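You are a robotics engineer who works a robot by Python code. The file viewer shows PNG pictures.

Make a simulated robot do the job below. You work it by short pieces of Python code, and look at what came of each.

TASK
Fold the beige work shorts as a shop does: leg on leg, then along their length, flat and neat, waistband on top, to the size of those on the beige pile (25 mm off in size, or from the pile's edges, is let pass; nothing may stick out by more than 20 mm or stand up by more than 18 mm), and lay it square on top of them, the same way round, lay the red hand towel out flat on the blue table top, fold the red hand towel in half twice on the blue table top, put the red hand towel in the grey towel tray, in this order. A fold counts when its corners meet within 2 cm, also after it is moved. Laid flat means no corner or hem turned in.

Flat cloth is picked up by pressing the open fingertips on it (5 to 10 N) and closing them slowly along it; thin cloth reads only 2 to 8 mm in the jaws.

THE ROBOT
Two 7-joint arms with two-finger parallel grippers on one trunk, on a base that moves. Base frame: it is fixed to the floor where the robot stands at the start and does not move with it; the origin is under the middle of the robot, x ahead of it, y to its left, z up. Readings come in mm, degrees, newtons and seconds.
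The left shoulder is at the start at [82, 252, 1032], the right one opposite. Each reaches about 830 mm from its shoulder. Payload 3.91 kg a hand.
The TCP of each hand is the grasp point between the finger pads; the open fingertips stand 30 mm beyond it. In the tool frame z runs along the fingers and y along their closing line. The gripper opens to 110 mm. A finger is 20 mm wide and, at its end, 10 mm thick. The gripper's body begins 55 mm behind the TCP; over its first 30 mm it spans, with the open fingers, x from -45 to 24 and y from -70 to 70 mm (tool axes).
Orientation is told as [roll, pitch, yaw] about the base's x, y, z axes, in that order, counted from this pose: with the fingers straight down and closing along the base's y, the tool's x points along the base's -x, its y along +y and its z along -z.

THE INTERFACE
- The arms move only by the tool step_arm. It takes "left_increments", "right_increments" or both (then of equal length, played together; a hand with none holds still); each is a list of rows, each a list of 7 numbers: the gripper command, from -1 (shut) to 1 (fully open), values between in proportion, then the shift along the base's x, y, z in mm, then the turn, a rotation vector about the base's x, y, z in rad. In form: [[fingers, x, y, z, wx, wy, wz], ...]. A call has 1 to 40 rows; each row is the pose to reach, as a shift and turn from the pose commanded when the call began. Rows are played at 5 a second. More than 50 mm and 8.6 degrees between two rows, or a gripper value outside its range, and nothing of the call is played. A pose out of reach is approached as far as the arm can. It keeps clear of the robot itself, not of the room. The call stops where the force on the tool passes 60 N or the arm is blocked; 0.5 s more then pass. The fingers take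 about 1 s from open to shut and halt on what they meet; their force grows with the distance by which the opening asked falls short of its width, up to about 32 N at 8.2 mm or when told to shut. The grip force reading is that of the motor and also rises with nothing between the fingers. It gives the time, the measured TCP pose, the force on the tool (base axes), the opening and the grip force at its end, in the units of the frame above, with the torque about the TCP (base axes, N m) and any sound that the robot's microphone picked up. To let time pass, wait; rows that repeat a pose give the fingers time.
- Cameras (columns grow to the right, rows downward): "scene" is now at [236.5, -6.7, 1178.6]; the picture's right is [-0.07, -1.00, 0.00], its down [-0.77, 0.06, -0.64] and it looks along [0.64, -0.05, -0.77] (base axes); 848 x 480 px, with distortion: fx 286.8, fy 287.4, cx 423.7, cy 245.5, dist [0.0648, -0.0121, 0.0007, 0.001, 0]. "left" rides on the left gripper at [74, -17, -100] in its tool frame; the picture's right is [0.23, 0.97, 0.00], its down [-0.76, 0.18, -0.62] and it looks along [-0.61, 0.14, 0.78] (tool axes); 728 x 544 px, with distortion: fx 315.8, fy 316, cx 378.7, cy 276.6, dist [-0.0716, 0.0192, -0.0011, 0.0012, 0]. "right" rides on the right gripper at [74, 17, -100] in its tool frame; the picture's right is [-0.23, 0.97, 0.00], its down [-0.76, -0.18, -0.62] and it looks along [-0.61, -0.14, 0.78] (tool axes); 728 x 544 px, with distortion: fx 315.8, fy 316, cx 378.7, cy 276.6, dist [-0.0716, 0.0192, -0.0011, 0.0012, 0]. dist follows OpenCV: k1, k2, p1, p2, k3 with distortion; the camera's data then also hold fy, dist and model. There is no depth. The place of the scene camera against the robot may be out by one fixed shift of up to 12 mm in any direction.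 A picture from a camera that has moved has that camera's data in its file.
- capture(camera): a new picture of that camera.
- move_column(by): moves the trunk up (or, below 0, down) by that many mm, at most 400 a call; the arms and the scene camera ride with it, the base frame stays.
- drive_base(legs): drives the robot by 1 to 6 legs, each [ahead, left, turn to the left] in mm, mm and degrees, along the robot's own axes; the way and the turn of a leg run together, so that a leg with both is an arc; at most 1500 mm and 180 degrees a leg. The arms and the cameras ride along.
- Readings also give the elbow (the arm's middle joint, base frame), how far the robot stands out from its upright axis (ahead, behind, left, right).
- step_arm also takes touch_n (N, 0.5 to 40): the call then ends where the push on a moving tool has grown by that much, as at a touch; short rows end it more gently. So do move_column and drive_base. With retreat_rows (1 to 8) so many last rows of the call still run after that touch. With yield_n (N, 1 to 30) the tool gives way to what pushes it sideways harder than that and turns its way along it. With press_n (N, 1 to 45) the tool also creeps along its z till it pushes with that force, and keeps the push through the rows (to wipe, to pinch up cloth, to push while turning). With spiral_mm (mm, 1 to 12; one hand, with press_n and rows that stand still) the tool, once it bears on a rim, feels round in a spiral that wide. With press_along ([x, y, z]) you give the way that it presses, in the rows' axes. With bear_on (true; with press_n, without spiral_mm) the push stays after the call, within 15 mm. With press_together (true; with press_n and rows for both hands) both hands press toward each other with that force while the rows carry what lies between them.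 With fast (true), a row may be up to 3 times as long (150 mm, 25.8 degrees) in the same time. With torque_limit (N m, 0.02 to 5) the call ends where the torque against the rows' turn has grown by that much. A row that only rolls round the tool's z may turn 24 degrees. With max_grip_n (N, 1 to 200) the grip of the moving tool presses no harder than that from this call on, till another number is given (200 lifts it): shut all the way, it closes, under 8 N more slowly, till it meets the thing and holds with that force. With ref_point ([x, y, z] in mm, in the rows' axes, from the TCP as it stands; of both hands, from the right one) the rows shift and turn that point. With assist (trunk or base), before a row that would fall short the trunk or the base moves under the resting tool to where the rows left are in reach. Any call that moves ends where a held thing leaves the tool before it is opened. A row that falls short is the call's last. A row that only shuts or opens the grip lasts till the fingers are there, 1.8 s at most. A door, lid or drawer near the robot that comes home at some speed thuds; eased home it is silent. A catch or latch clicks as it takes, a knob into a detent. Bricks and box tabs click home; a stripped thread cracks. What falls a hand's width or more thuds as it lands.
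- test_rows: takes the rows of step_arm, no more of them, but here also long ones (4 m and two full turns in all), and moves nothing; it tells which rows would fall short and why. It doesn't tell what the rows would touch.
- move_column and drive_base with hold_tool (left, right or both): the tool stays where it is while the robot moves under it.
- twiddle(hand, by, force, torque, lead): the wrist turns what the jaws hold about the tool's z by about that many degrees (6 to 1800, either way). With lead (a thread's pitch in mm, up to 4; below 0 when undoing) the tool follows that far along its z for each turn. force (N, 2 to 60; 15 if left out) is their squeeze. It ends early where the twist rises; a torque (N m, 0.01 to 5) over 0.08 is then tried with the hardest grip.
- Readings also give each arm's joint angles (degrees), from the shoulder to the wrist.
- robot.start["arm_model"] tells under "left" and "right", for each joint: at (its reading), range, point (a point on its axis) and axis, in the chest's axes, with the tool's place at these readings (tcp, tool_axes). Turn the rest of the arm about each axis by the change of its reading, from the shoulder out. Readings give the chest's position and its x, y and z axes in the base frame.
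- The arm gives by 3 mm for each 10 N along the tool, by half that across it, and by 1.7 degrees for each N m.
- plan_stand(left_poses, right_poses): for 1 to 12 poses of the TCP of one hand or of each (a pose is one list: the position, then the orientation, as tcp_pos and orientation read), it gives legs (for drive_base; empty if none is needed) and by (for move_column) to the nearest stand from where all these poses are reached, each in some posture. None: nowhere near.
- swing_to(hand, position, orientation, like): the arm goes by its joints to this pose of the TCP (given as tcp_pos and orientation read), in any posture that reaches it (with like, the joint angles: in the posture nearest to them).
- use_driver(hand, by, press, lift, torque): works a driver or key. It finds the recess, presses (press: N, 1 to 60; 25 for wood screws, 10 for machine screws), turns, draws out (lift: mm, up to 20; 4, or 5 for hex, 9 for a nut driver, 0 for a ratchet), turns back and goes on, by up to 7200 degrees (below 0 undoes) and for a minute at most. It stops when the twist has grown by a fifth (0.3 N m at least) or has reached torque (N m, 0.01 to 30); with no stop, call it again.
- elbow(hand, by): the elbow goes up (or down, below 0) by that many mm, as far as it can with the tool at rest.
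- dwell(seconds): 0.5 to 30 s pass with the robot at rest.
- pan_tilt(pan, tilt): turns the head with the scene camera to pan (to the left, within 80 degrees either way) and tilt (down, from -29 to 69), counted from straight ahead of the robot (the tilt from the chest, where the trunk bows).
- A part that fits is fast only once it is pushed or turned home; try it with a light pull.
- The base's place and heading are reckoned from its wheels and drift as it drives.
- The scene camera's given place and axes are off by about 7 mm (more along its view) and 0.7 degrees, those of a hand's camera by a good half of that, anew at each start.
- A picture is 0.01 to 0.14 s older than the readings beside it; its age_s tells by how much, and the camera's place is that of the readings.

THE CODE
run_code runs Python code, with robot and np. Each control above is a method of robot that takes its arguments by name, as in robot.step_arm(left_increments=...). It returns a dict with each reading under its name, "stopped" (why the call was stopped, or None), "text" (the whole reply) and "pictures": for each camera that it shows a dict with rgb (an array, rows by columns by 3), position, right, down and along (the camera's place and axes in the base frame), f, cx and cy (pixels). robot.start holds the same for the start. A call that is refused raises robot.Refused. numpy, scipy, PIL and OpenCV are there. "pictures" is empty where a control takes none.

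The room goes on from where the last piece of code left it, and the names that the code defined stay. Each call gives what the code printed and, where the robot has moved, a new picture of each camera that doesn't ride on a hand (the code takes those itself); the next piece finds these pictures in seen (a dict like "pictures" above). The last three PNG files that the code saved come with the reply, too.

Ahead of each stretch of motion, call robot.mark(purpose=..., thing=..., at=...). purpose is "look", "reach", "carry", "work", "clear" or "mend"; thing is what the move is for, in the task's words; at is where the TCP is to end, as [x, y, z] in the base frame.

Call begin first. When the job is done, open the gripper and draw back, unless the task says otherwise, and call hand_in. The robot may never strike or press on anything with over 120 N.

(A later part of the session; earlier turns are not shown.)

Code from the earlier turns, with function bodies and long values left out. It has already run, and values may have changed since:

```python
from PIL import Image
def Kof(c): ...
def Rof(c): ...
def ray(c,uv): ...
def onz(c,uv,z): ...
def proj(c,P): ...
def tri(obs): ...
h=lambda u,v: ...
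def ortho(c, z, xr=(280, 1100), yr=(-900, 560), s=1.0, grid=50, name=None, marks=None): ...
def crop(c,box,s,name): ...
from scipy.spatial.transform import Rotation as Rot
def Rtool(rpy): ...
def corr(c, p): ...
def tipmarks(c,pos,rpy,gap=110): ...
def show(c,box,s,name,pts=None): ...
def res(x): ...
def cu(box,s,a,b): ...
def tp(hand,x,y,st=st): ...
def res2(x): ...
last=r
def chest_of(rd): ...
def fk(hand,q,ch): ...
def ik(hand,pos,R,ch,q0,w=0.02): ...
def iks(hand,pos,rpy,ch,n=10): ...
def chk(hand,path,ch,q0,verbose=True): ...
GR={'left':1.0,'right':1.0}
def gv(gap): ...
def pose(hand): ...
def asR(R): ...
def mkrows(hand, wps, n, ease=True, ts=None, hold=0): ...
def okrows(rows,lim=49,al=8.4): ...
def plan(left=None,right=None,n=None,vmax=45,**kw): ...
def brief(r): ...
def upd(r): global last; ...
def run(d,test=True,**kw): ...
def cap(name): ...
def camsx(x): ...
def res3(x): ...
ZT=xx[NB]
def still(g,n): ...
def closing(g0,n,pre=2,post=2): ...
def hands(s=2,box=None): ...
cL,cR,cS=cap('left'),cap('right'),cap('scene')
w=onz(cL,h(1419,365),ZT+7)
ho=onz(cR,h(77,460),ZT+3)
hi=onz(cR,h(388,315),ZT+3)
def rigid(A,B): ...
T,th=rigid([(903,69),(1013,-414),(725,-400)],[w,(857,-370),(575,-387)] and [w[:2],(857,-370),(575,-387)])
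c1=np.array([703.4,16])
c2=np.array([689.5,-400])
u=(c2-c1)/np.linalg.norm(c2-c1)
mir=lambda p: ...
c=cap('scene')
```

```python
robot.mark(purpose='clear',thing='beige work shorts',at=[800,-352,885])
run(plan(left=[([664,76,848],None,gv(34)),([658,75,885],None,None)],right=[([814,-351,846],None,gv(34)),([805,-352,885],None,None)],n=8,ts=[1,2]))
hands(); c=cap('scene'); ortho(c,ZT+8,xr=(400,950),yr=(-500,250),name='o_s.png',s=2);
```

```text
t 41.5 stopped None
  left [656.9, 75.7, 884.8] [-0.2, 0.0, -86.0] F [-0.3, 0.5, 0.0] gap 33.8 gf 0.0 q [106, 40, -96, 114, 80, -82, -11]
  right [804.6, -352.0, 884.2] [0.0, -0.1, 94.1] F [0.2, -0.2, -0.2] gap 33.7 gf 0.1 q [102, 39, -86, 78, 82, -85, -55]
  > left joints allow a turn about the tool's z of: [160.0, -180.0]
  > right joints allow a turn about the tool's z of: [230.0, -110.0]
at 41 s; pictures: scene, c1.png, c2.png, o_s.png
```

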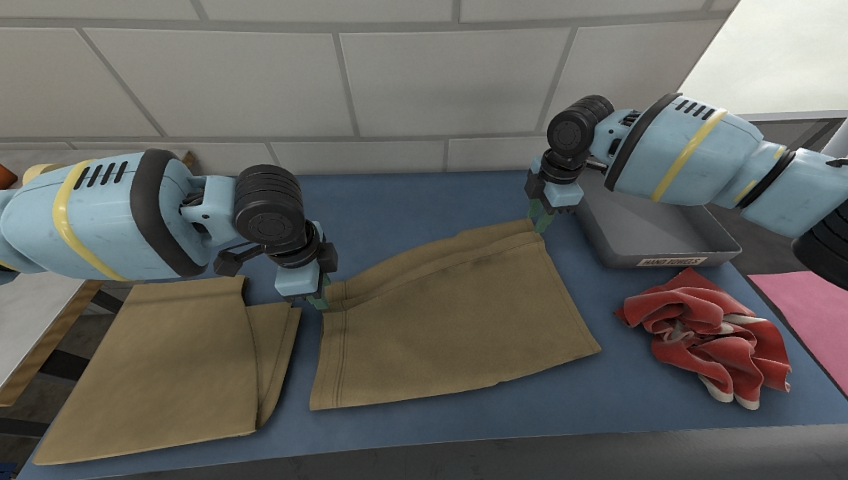

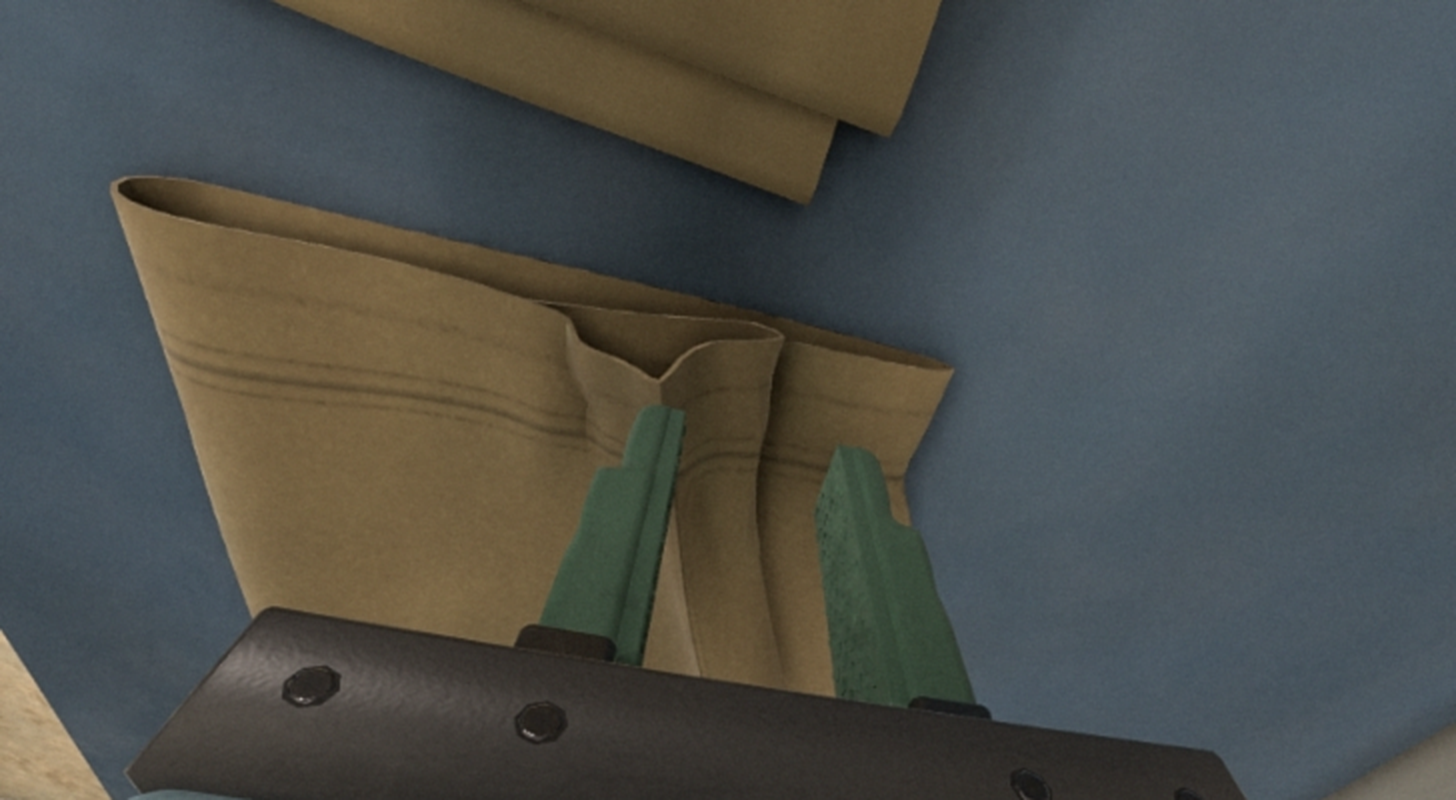

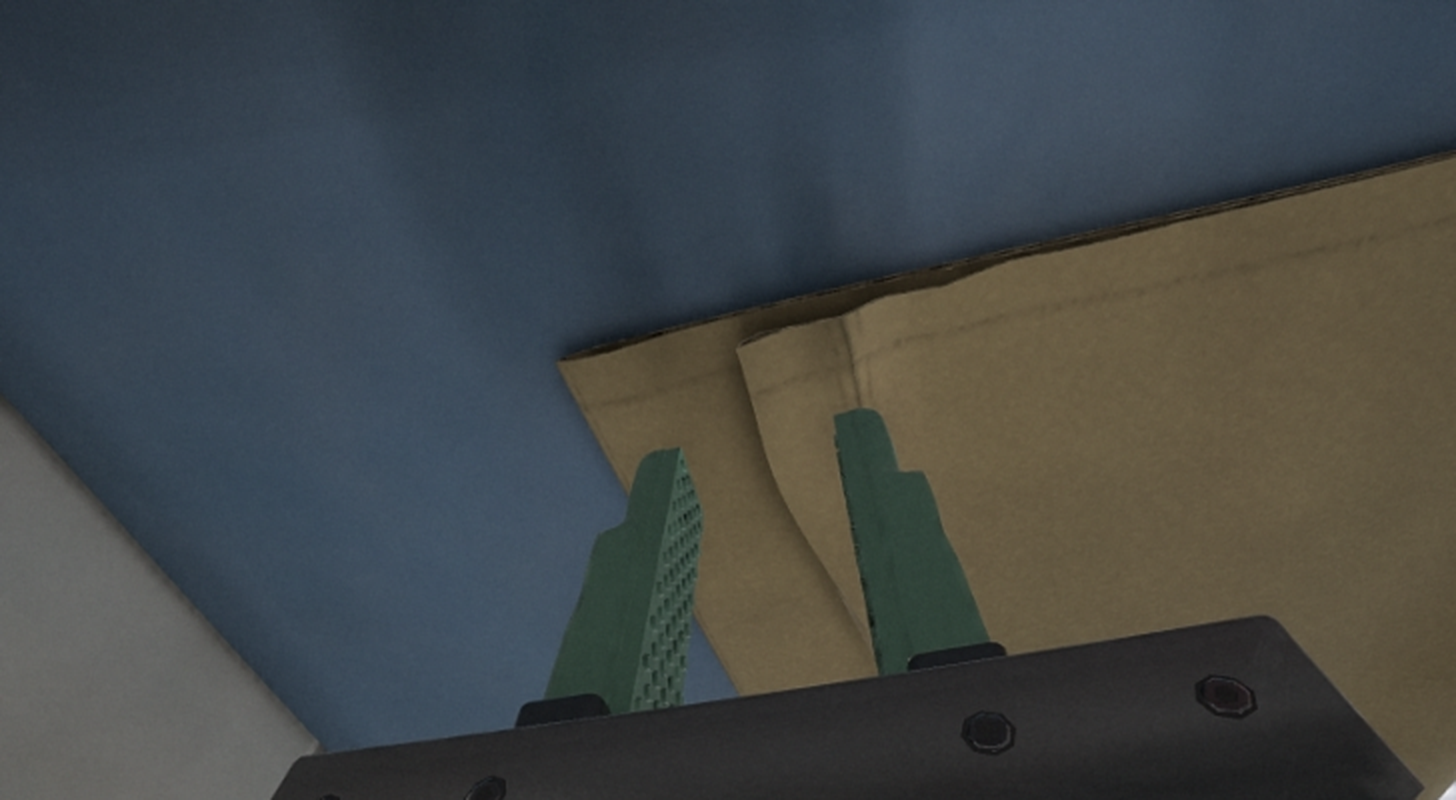

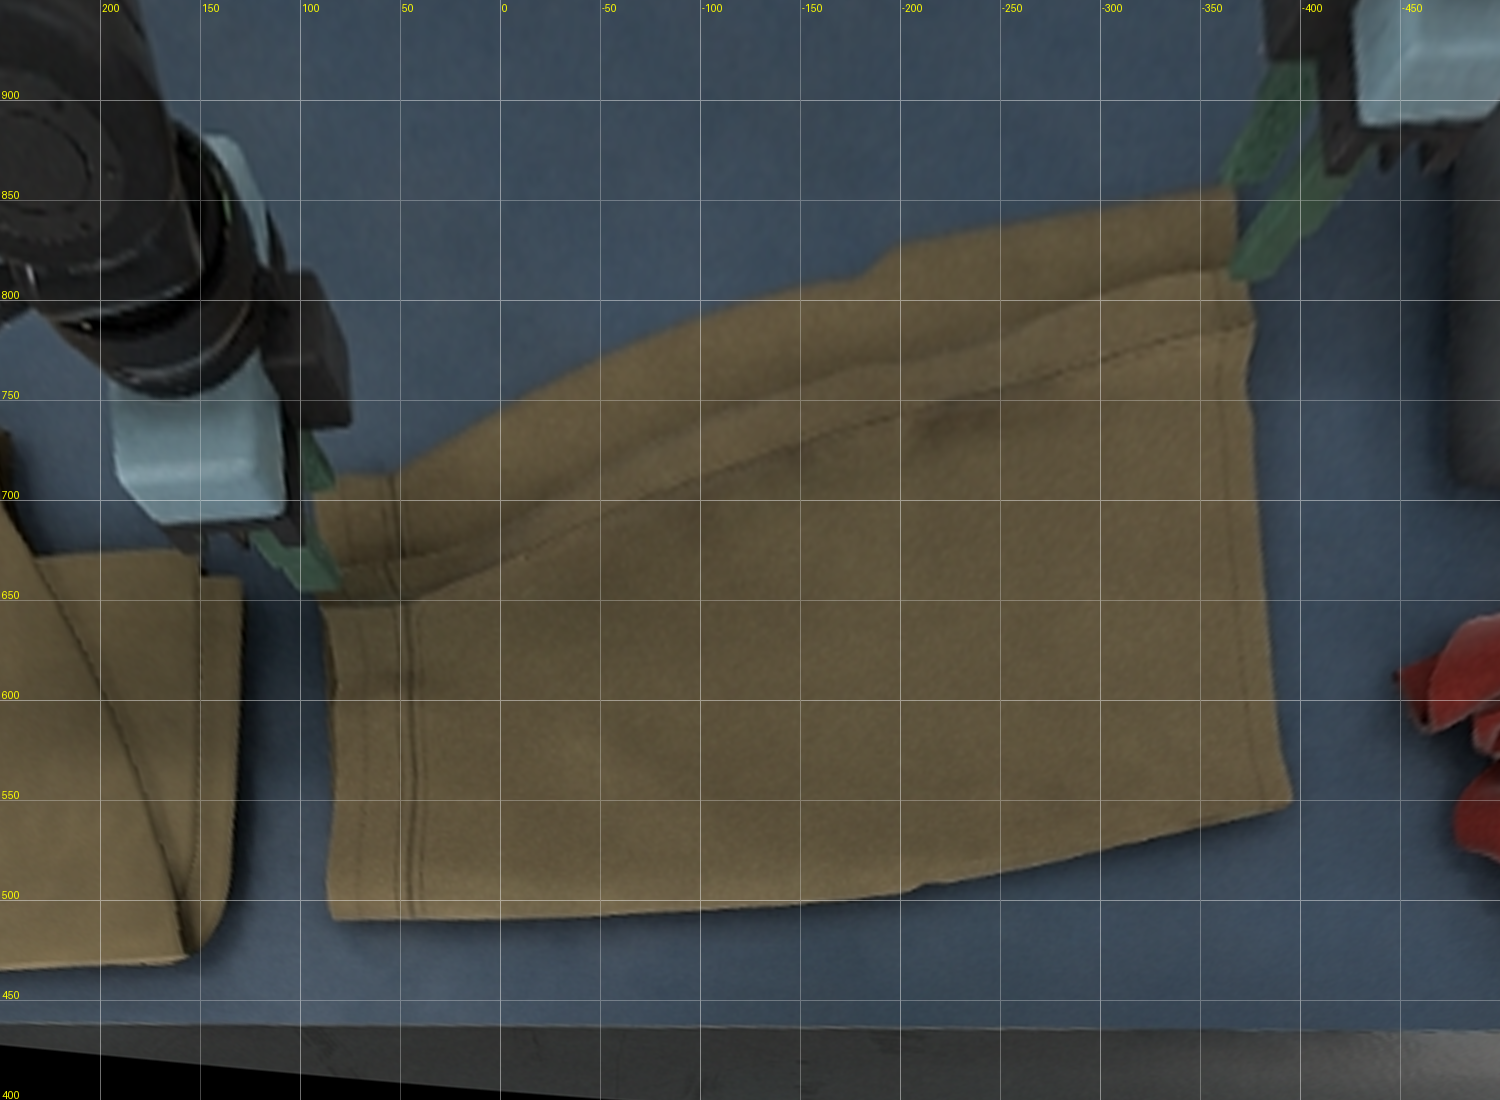

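```python
cL,cR,cS=cap('left'),cap('right'),cap('scene')
show(cS,(290,260,370,330),12,'c1.png'); show(cS,(490,200,570,270),12,'c2.png')
for z in (805,815,825,835):
    print(z,'Lseam',onz(cL,h(659,380),z),'Llead',onz(cL,h(783,336),z),'Lfar',onz(cL,h(955,369),z),'Lfold',onz(cL,h(111,188),z))
for z in (805,815,825):
    print(z,'Rseam',onz(cR,h(845,316),z),onz(cR,h(858,400),z),'Rlead',onz(cR,h(737,348),z),'Rfar',onz(cR,h(556,359),z))
```

```text
805 Lseam [628.7  67.2 805. ] Llead [659.8  90.6 805. ] Lfar [711.3  96.6 805. ] Lfold [479.7  78.3 805. ]
815 Lseam [629.1  71.8 815. ] Llead [658.4  93.9 815. ] Lfar [707.1  99.6 815. ] Lfold [488.4  82.3 815. ]
825 Lseam [629.4  76.3 825. ] Llead [657.1  97.2 825. ] Lfar [702.8 102.5 825. ] Lfold [497.2  86.3 825. ]
835 Lseam [629.8  80.9 835. ] Llead [655.7 100.4 835. ] Lfar [698.5 105.4 835. ] Lfold [505.9  90.2 835. ]
805 Rseam [ 780.  -367.8  805. ] [ 778.  -342.1  805. ] Rlead [ 811.  -363.5  805. ] Rfar [ 863.1 -369.   805. ]
815 Rseam [ 780.8 -371.2  815. ] [ 779. -347.  815.] Rlead [ 810.1 -367.2  815. ] Rfar [ 859.2 -372.3  815. ]
825 Rseam [ 781.7 -374.6  825. ] [ 780.  -351.9  825. ] Rlead [ 809.1 -370.8  825. ] Rfar [ 855.3 -375.7  825. ]
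at 41 s; pictures: c1.png, c2.png
```

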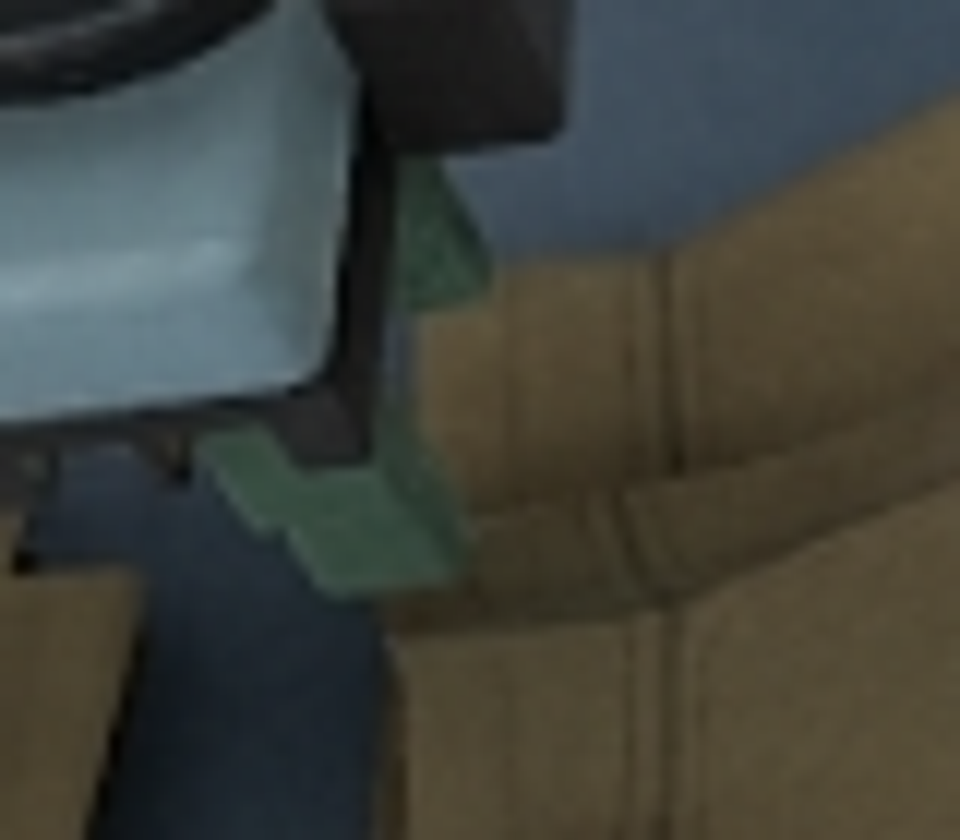

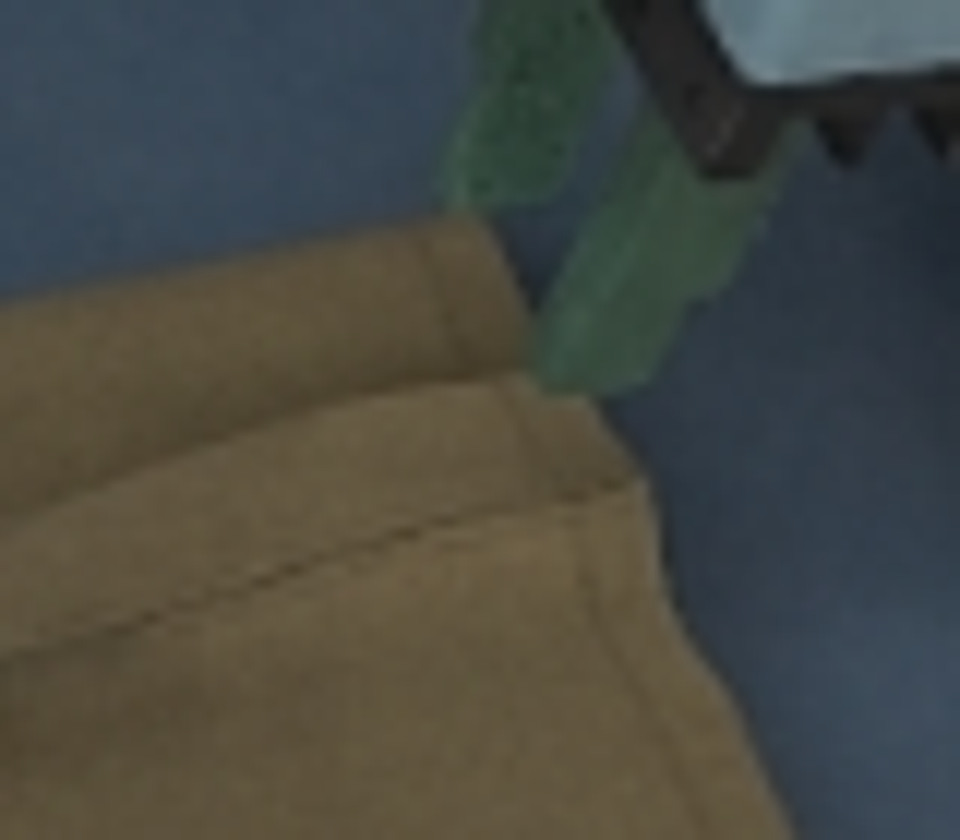

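```python
robot.mark(purpose='mend',thing='beige work shorts',at=[780,-354,840])
run(plan(left=[([634,66,882],None,None),([631,65,850],None,None)],right=[([783,-354,876],None,None),([780,-354,843],None,None)],n=6,ts=[1,2]))
hands()
run({'right_increments':closing(GR['right'],4,2,3)},test=False,press_n=4)
run({'left_increments':closing(GR['left'],3,0,2),'right_increments':still(-1,5)},test=False)
for k,nm in(('left','c3.png'),('right','c4.png')):
    Image.fromarray(cap(k)['rgb']).crop((150,100,580,380)).resize((1290,840),Image.LANCZOS).save(nm)
```

```text
t 43.1 stopped None
  left [631.4, 64.7, 849.7] [-0.2, 0.0, -86.0] F [-0.3, 0.4, 0.1] gap 33.8 gf 0.1 q [102, 39, -98, 116, 74, -80, -6]
  right [780.3, -354.3, 843.4] [0.1, -0.1, 94.1] F [0.1, -0.2, 0.0] gap 33.7 gf 0.0 q [97, 42, -86, 83, 79, -81, -53]
  > left joints allow a turn about the tool's z of: [170.0, -180.0]
  > right joints allow a turn about the tool's z of: [230.0, -120.0]
t 45.8 stopped None
  left [631.3, 64.8, 850.2] [-0.1, -0.1, -86.0] F [-0.4, 0.5, 0.0] gap 33.8 gf 0.1 q [102, 39, -98, 116, 74, -80, -6]
  right [780.3, -353.8, 839.6] [-0.3, -0.1, 94.1] F [-0.5, -0.4, 4.0] gap 2.3 gf 23.9 q [97, 42, -86, 83, 78, -80, -52]
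  > right joints allow a turn about the tool's z of: [230.0, -120.0]
t 57.0 stopped None
  left [631.0, 64.8, 850.2] [0.0, -0.1, -86.0] F [0.0, 0.0, -0.2] gap 3.4 gf 7.6 q [102, 39, -98, 116, 74, -80, -6]
  right [780.3, -353.8, 839.6] [-0.3, -0.1, 94.1] F [-0.6, -0.5, 3.9] gap 2.3 gf 24.3 q [97, 42, -86, 83, 78, -80, -52]
  > left joints allow a turn about the tool's z of: [170.0, -180.0]
  > right joints allow a turn about the tool's z of: [230.0, -120.0]
at 57 s; pictures: scene, c2.png, c3.png, c4.png
```

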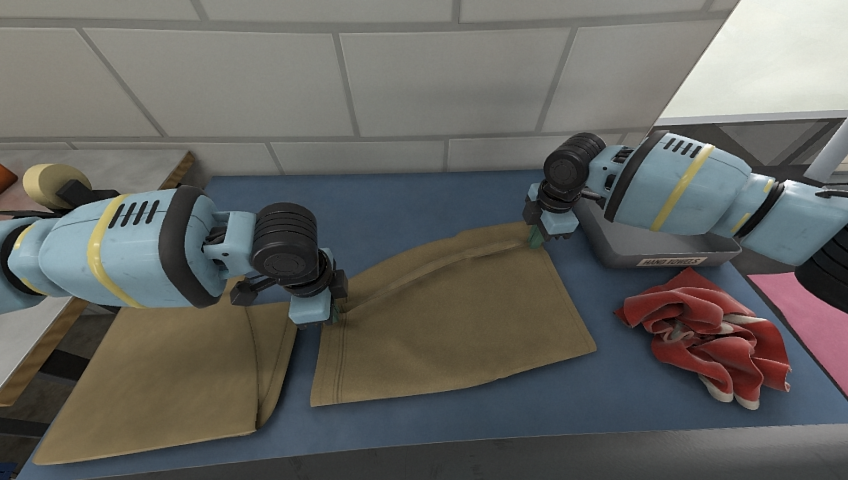

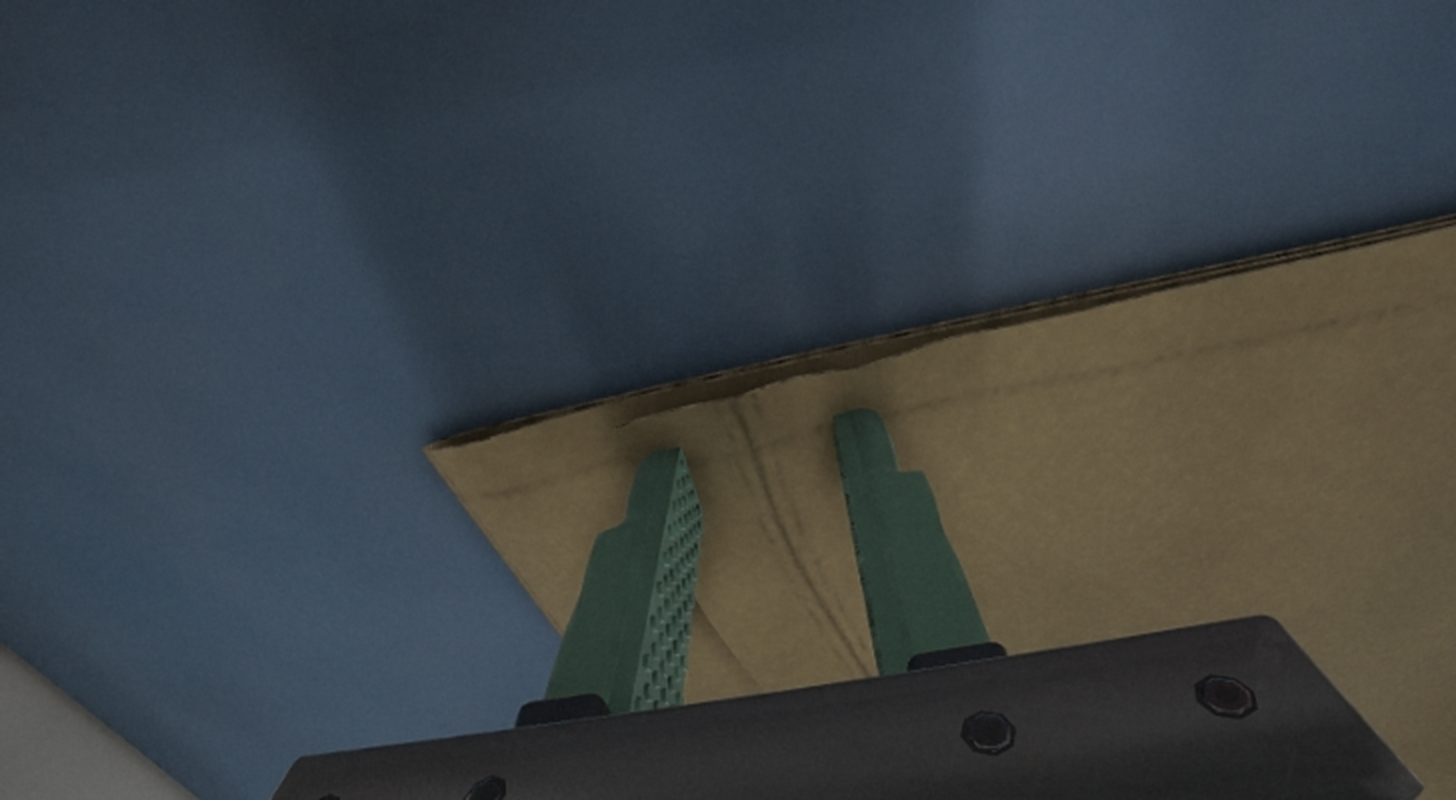

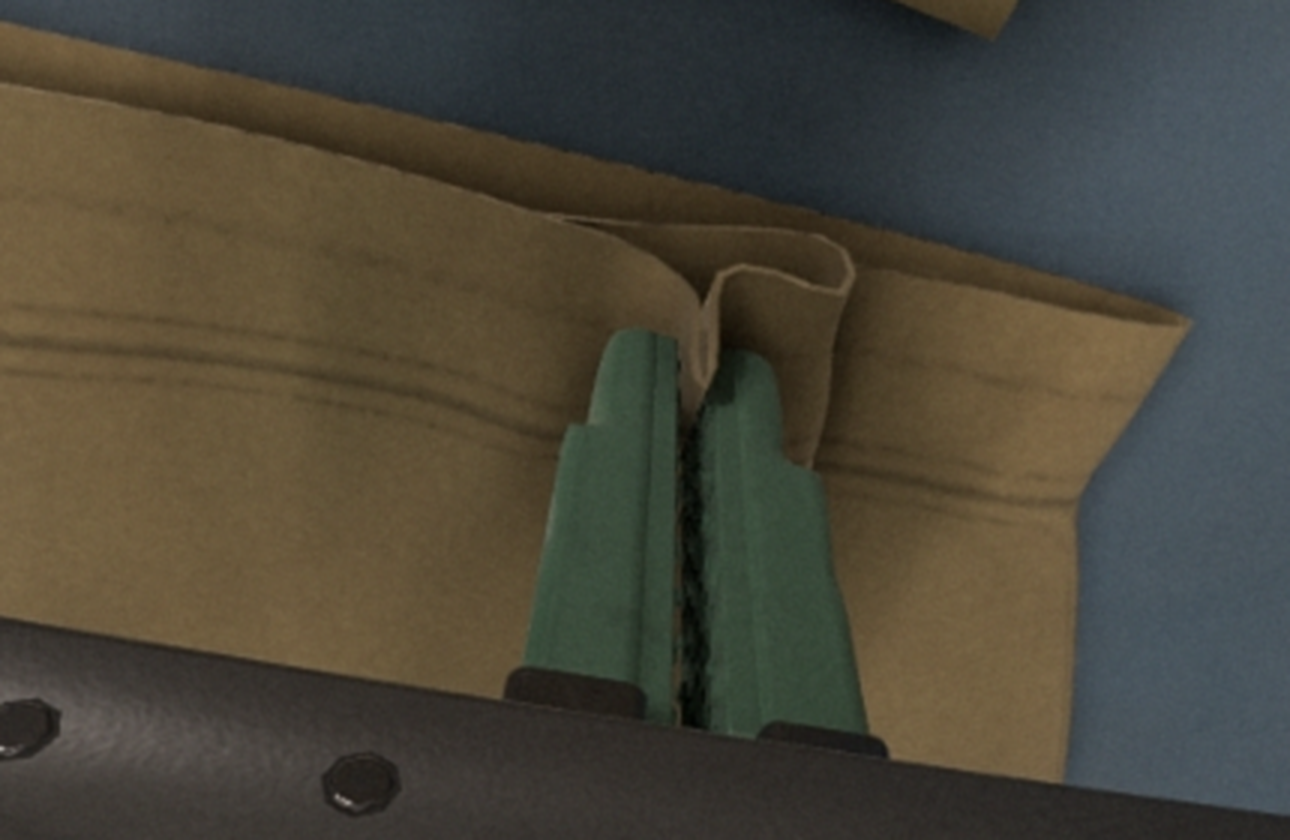

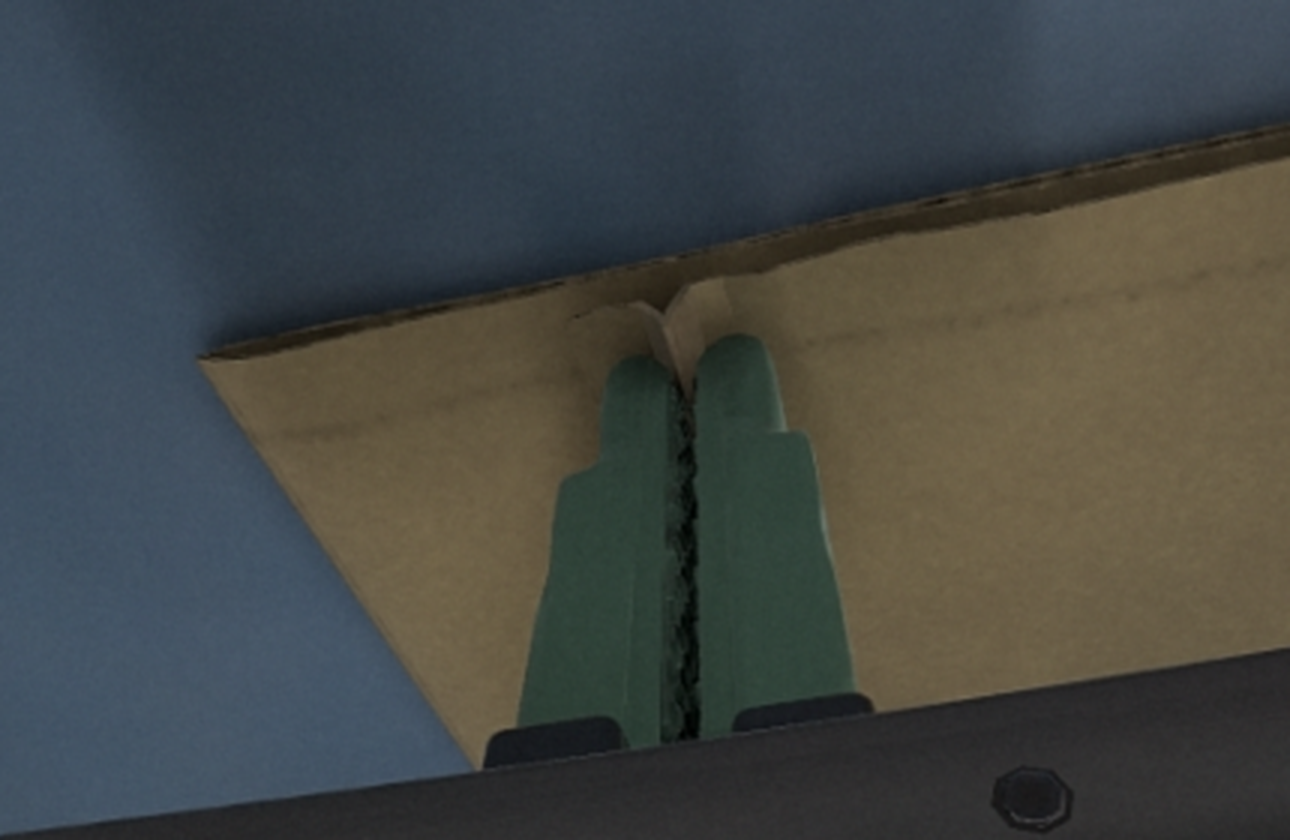

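```python
cL,cR,cS=cap('left'),cap('right'),cap('scene')
bx=(150,100)
print('far waist',onz(cL,cu(bx,3,1190,319),807),'far hem',onz(cR,cu(bx,3,199,358),806))
print('held waist',onz(cL,cu(bx,3,700,395),838),'held hem',onz(cR,cu(bx,3,688,395),826))
ortho(cS,ZT+5,xr=(400,950),yr=(-500,250),name='o_s.png',s=2);
def tilt(yaw,ty=0,tx=0): return Rot.from_rotvec(np.radians([tx,ty,0])).as_matrix()@Rtool([0,0,yaw])
def attip(p,R): return np.array(p,float)-30*R[:,2]
RL=tilt(-86,40);RR=tilt(94,8); print(RL[:,2],RR[:,2])
d=plan(left=[([650,69,872],None,None),(attip([682,76,838],tilt(-86,25)),tilt(-86,25),None),(attip([695,78,820],RL),RL,None)],right=[([795,-353,880],None,None),([830,-352,868],tilt(94,4),None),(attip([847,-351,816],RR),RR,None)],n=14,ts=[1,2,3])
print(robot.test_rows(**d)['text'])
```

```text
far waist [708.2  96.9 807. ] far hem [ 856.9 -372.7  806. ]
held waist [629.7  76.3 838. ] held hem [ 780.7 -365.5  826. ]
[-0.6  0.  -0.8] [-0.1  0.  -1. ]
every row is in reach
at 57 s; pictures: scene, o_s.png
```

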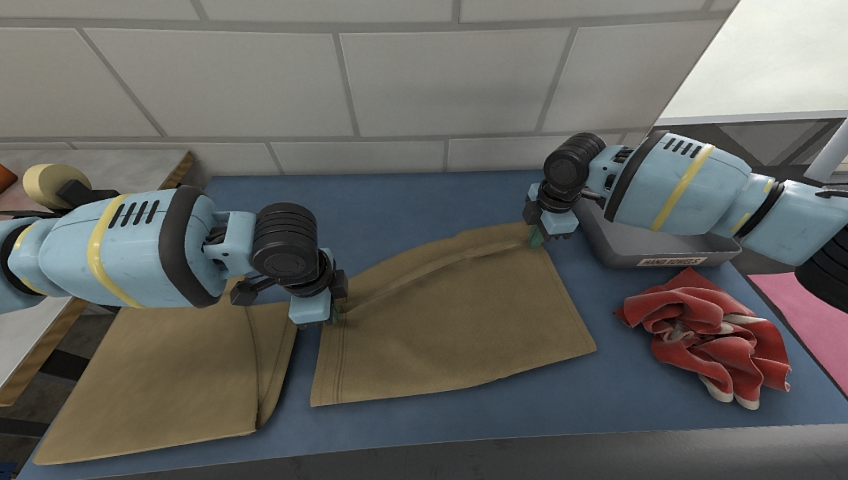

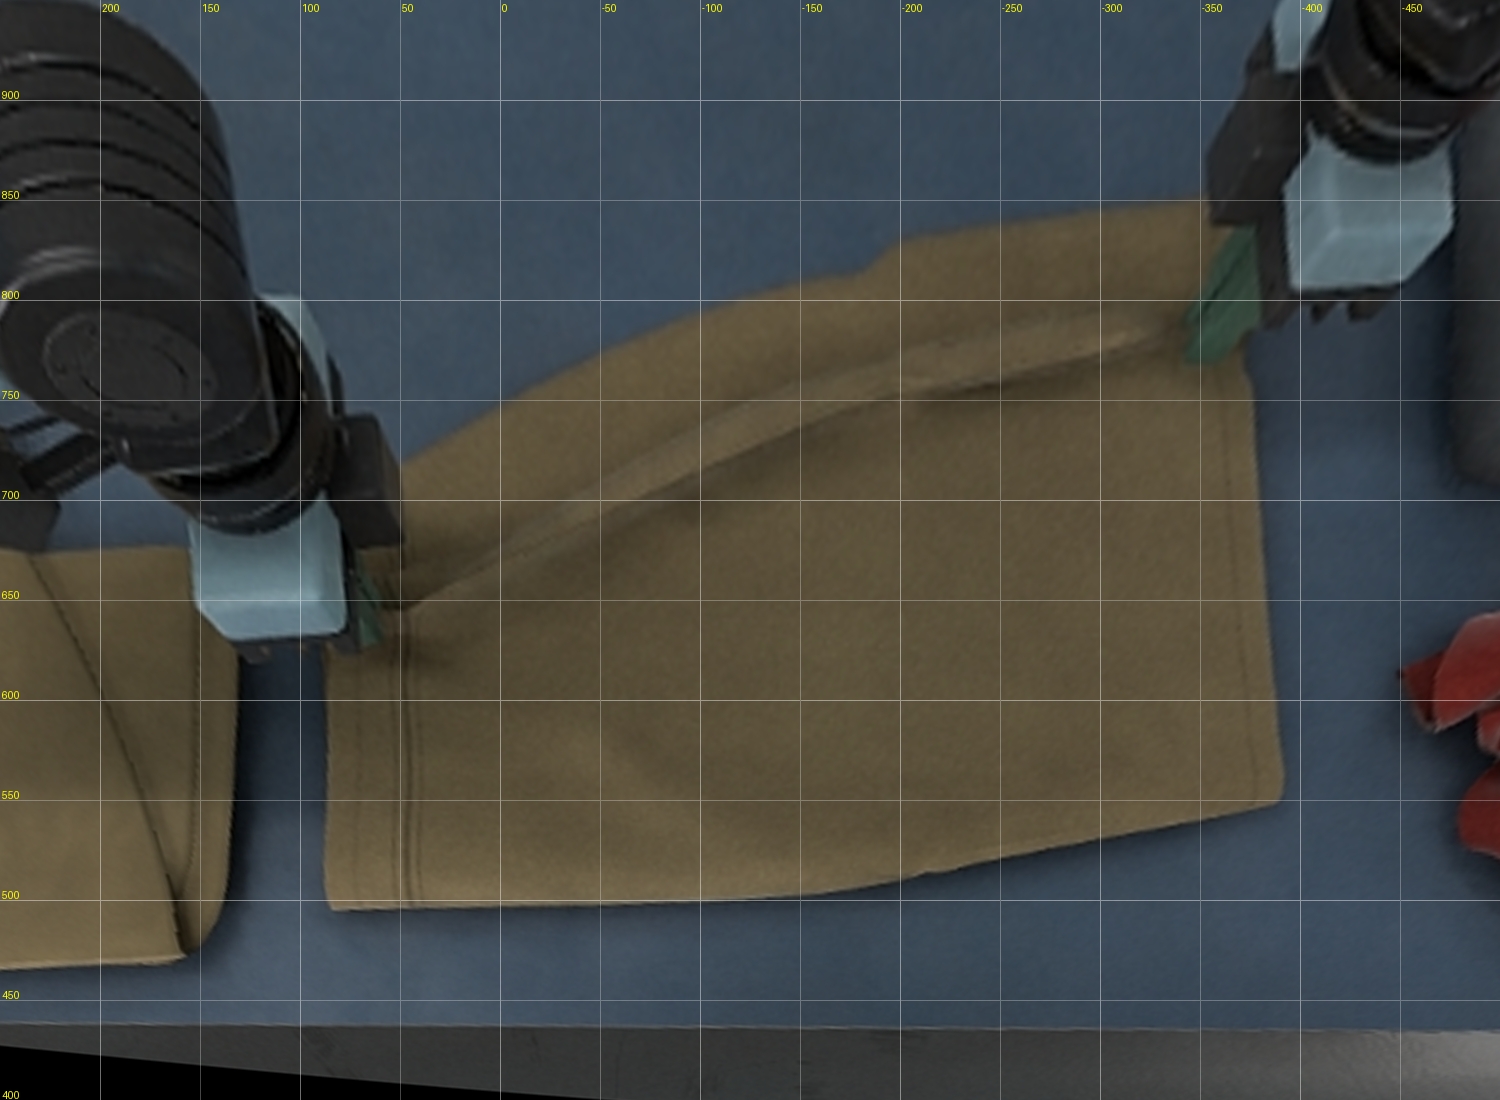

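```python
robot.mark(purpose='mend',thing='beige work shorts',at=[846,-354,846])
d=plan(left=[([648,69,874],None,None),(attip([678,76,840],tilt(-86,25)),tilt(-86,25),None),(attip([690,80,822],RL),RL,None)],right=[([793,-353,882],None,None),([826,-353,870],tilt(94,4),None),(attip([841,-354,819],RR),RR,None)],n=16,ts=[1,2,3])
run(d)
hands(); c=cap('scene'); ortho(c,ZT+8,xr=(400,950),yr=(-500,250),name='o_s.png',s=2);
```

```text
t 60.7 stopped None
  left [709.2, 79.4, 844.8] [-39.9, 2.5, -86.9] F [-0.2, -0.5, -0.2] gap 3.4 gf 7.1 q [100, 19, -96, 59, 109, -105, -45]
  right [845.1, -353.9, 847.5] [8.0, -0.4, 94.1] F [-0.6, 0.5, 0.4] gap 2.3 gf 24.2 q [100, 25, -84, 49, 84, -89, -71]
  > left joints allow a turn about the tool's z of: [130.0, -230.0]
  > right joints allow a turn about the tool's z of: [240.0, -100.0]
at 61 s; pictures: scene, c1.png, c2.png, o_s.png
```

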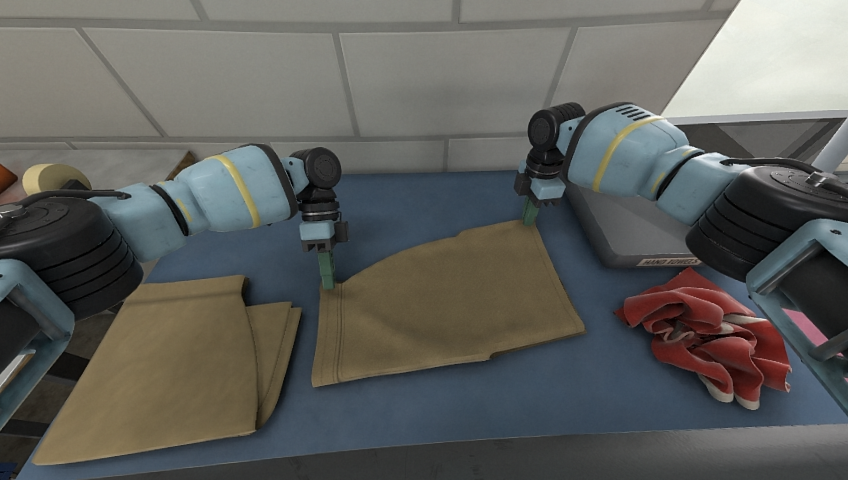

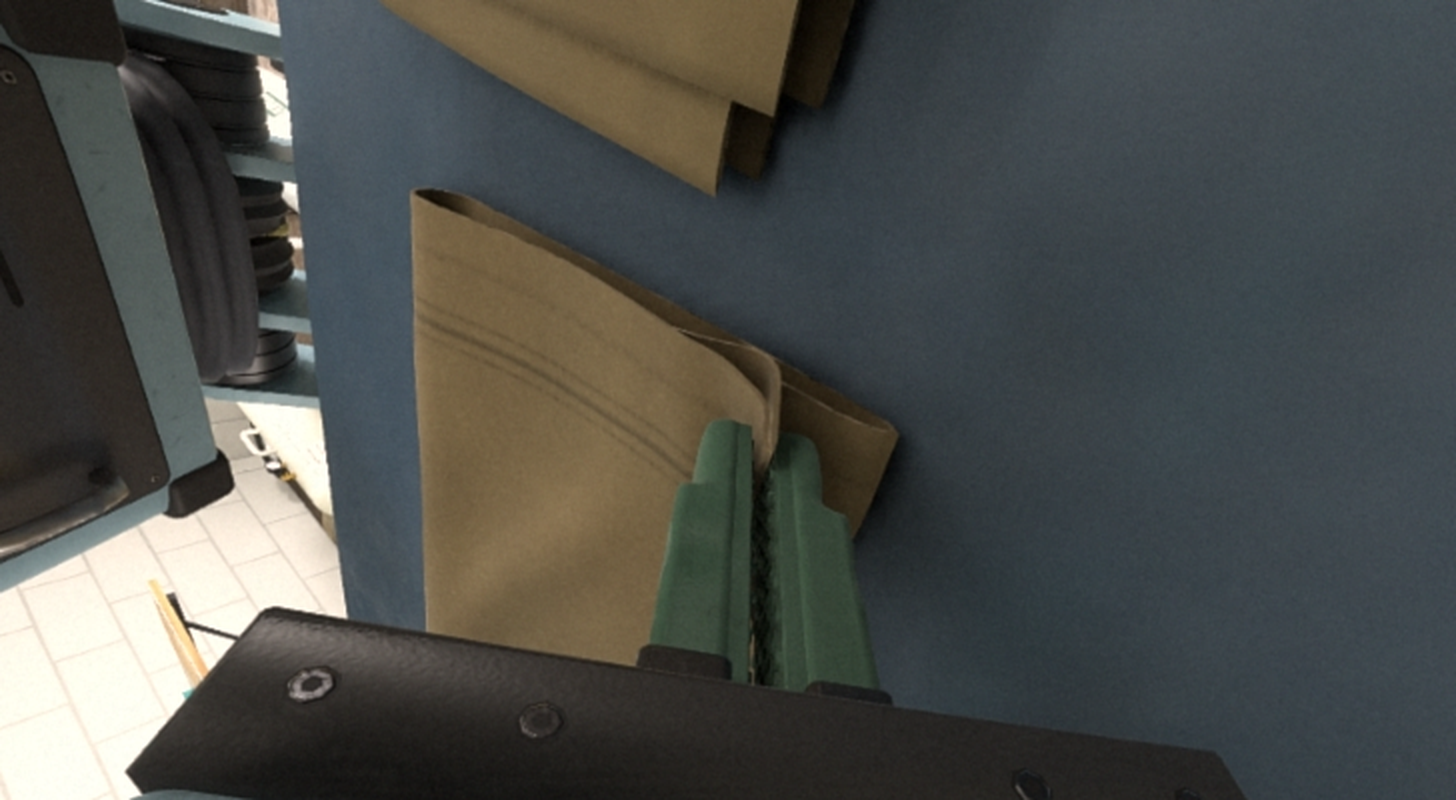

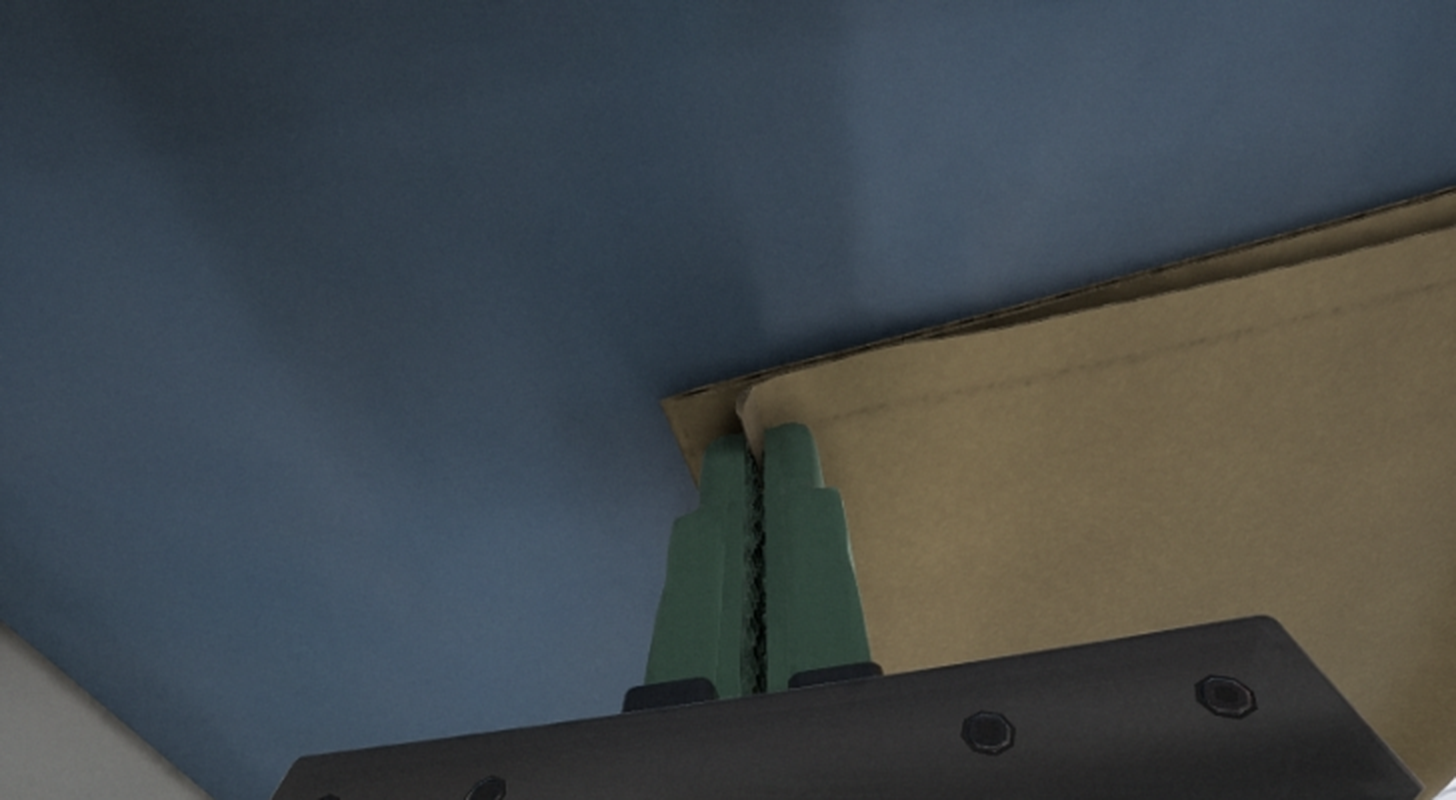

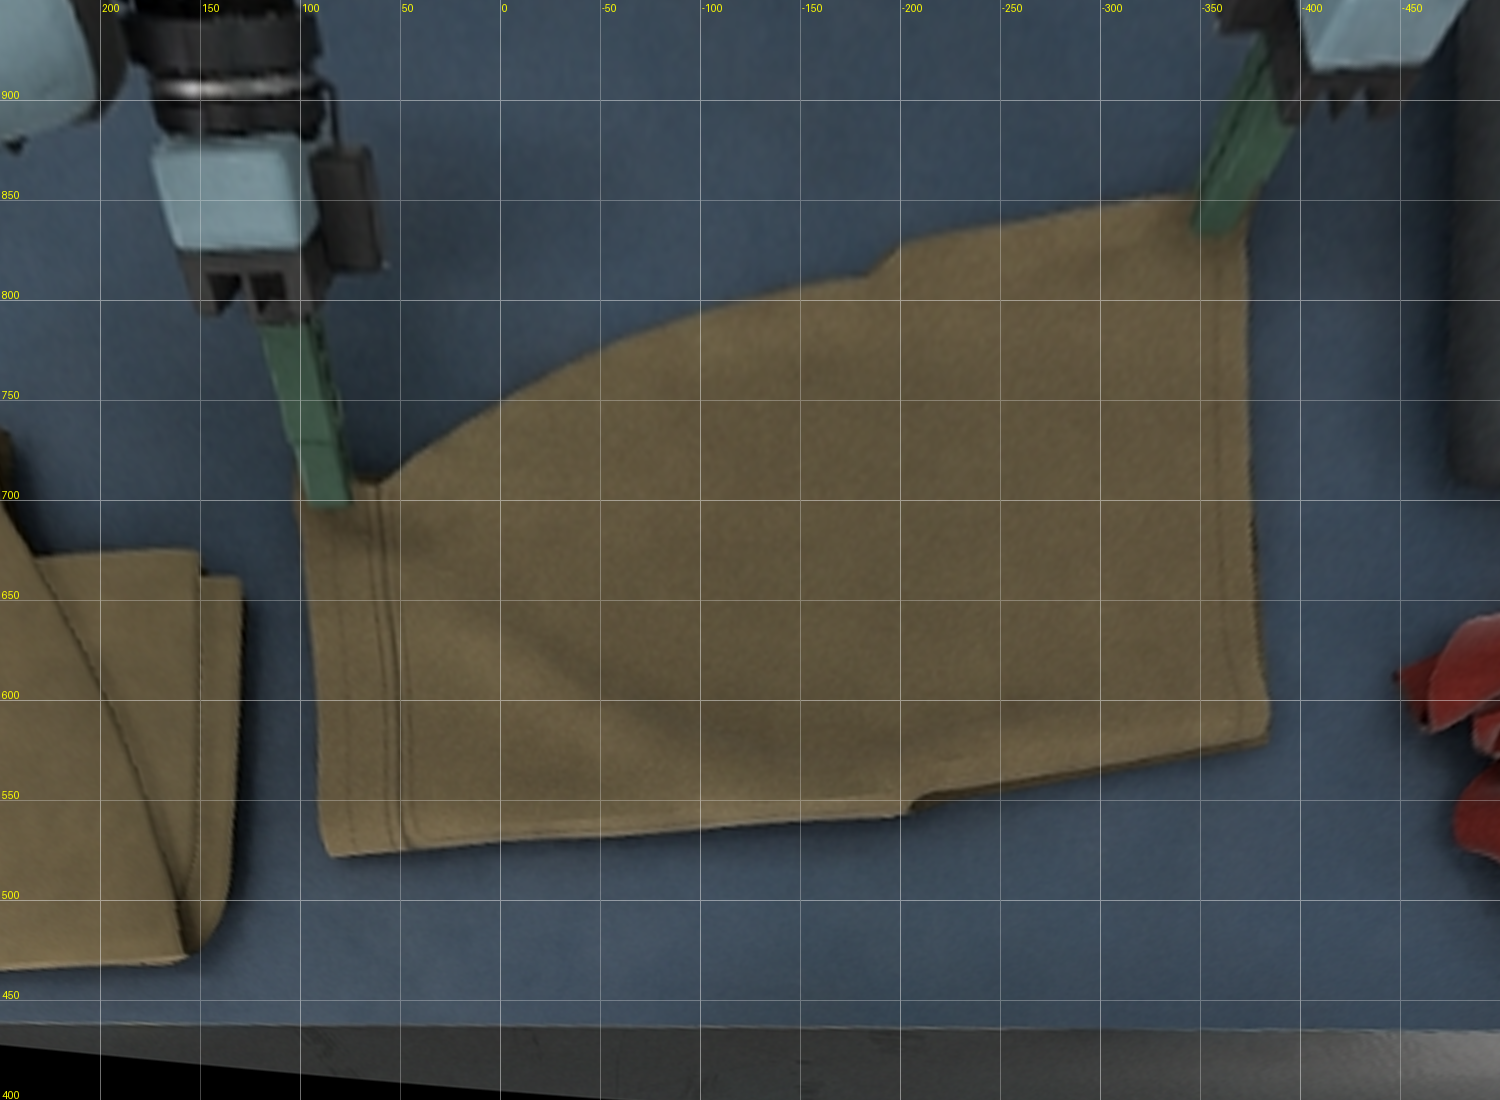

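```python
robot.mark(purpose='clear',thing='beige work shorts',at=[850,-354,910])
R15=tilt(-86,15)
d=plan(left=[(attip([694,80,824],RL),RL,gv(18)),(attip([722,82,820],R15),R15,None),([722,82,905],tilt(-86,0),None)],
       right=[(attip([847,-354,815],RR),RR,gv(18)),(attip([878,-353,814],tilt(94,0)),tilt(94,0),None),([862,-353,905],None,None)],n=14,ts=[1,2.2,3.5])
run(d)
hands(); c=cap('scene'); ortho(c,ZT+8,xr=(400,950),yr=(-500,250),name='o_s.png',s=2);
```

```text
t 64.0 stopped None
  left [722.2, 82.3, 904.6] [0.1, 0.0, -86.1] F [-0.5, 0.8, -0.4] gap 18.2 gf 0.1 q [110, 36, -96, 100, 85, -82, -22]
  right [861.4, -353.1, 904.1] [0.5, 0.1, 93.7] F [-0.1, -0.2, -0.3] gap 18.4 gf 0.0 q [105, 30, -84, 58, 83, -87, -66]
  > left joints allow a turn about the tool's z of: [150.0, -190.0]
  > right joints allow a turn about the tool's z of: [240.0, -100.0]
at 64 s; pictures: scene, c1.png, c2.png, o_s.png
```

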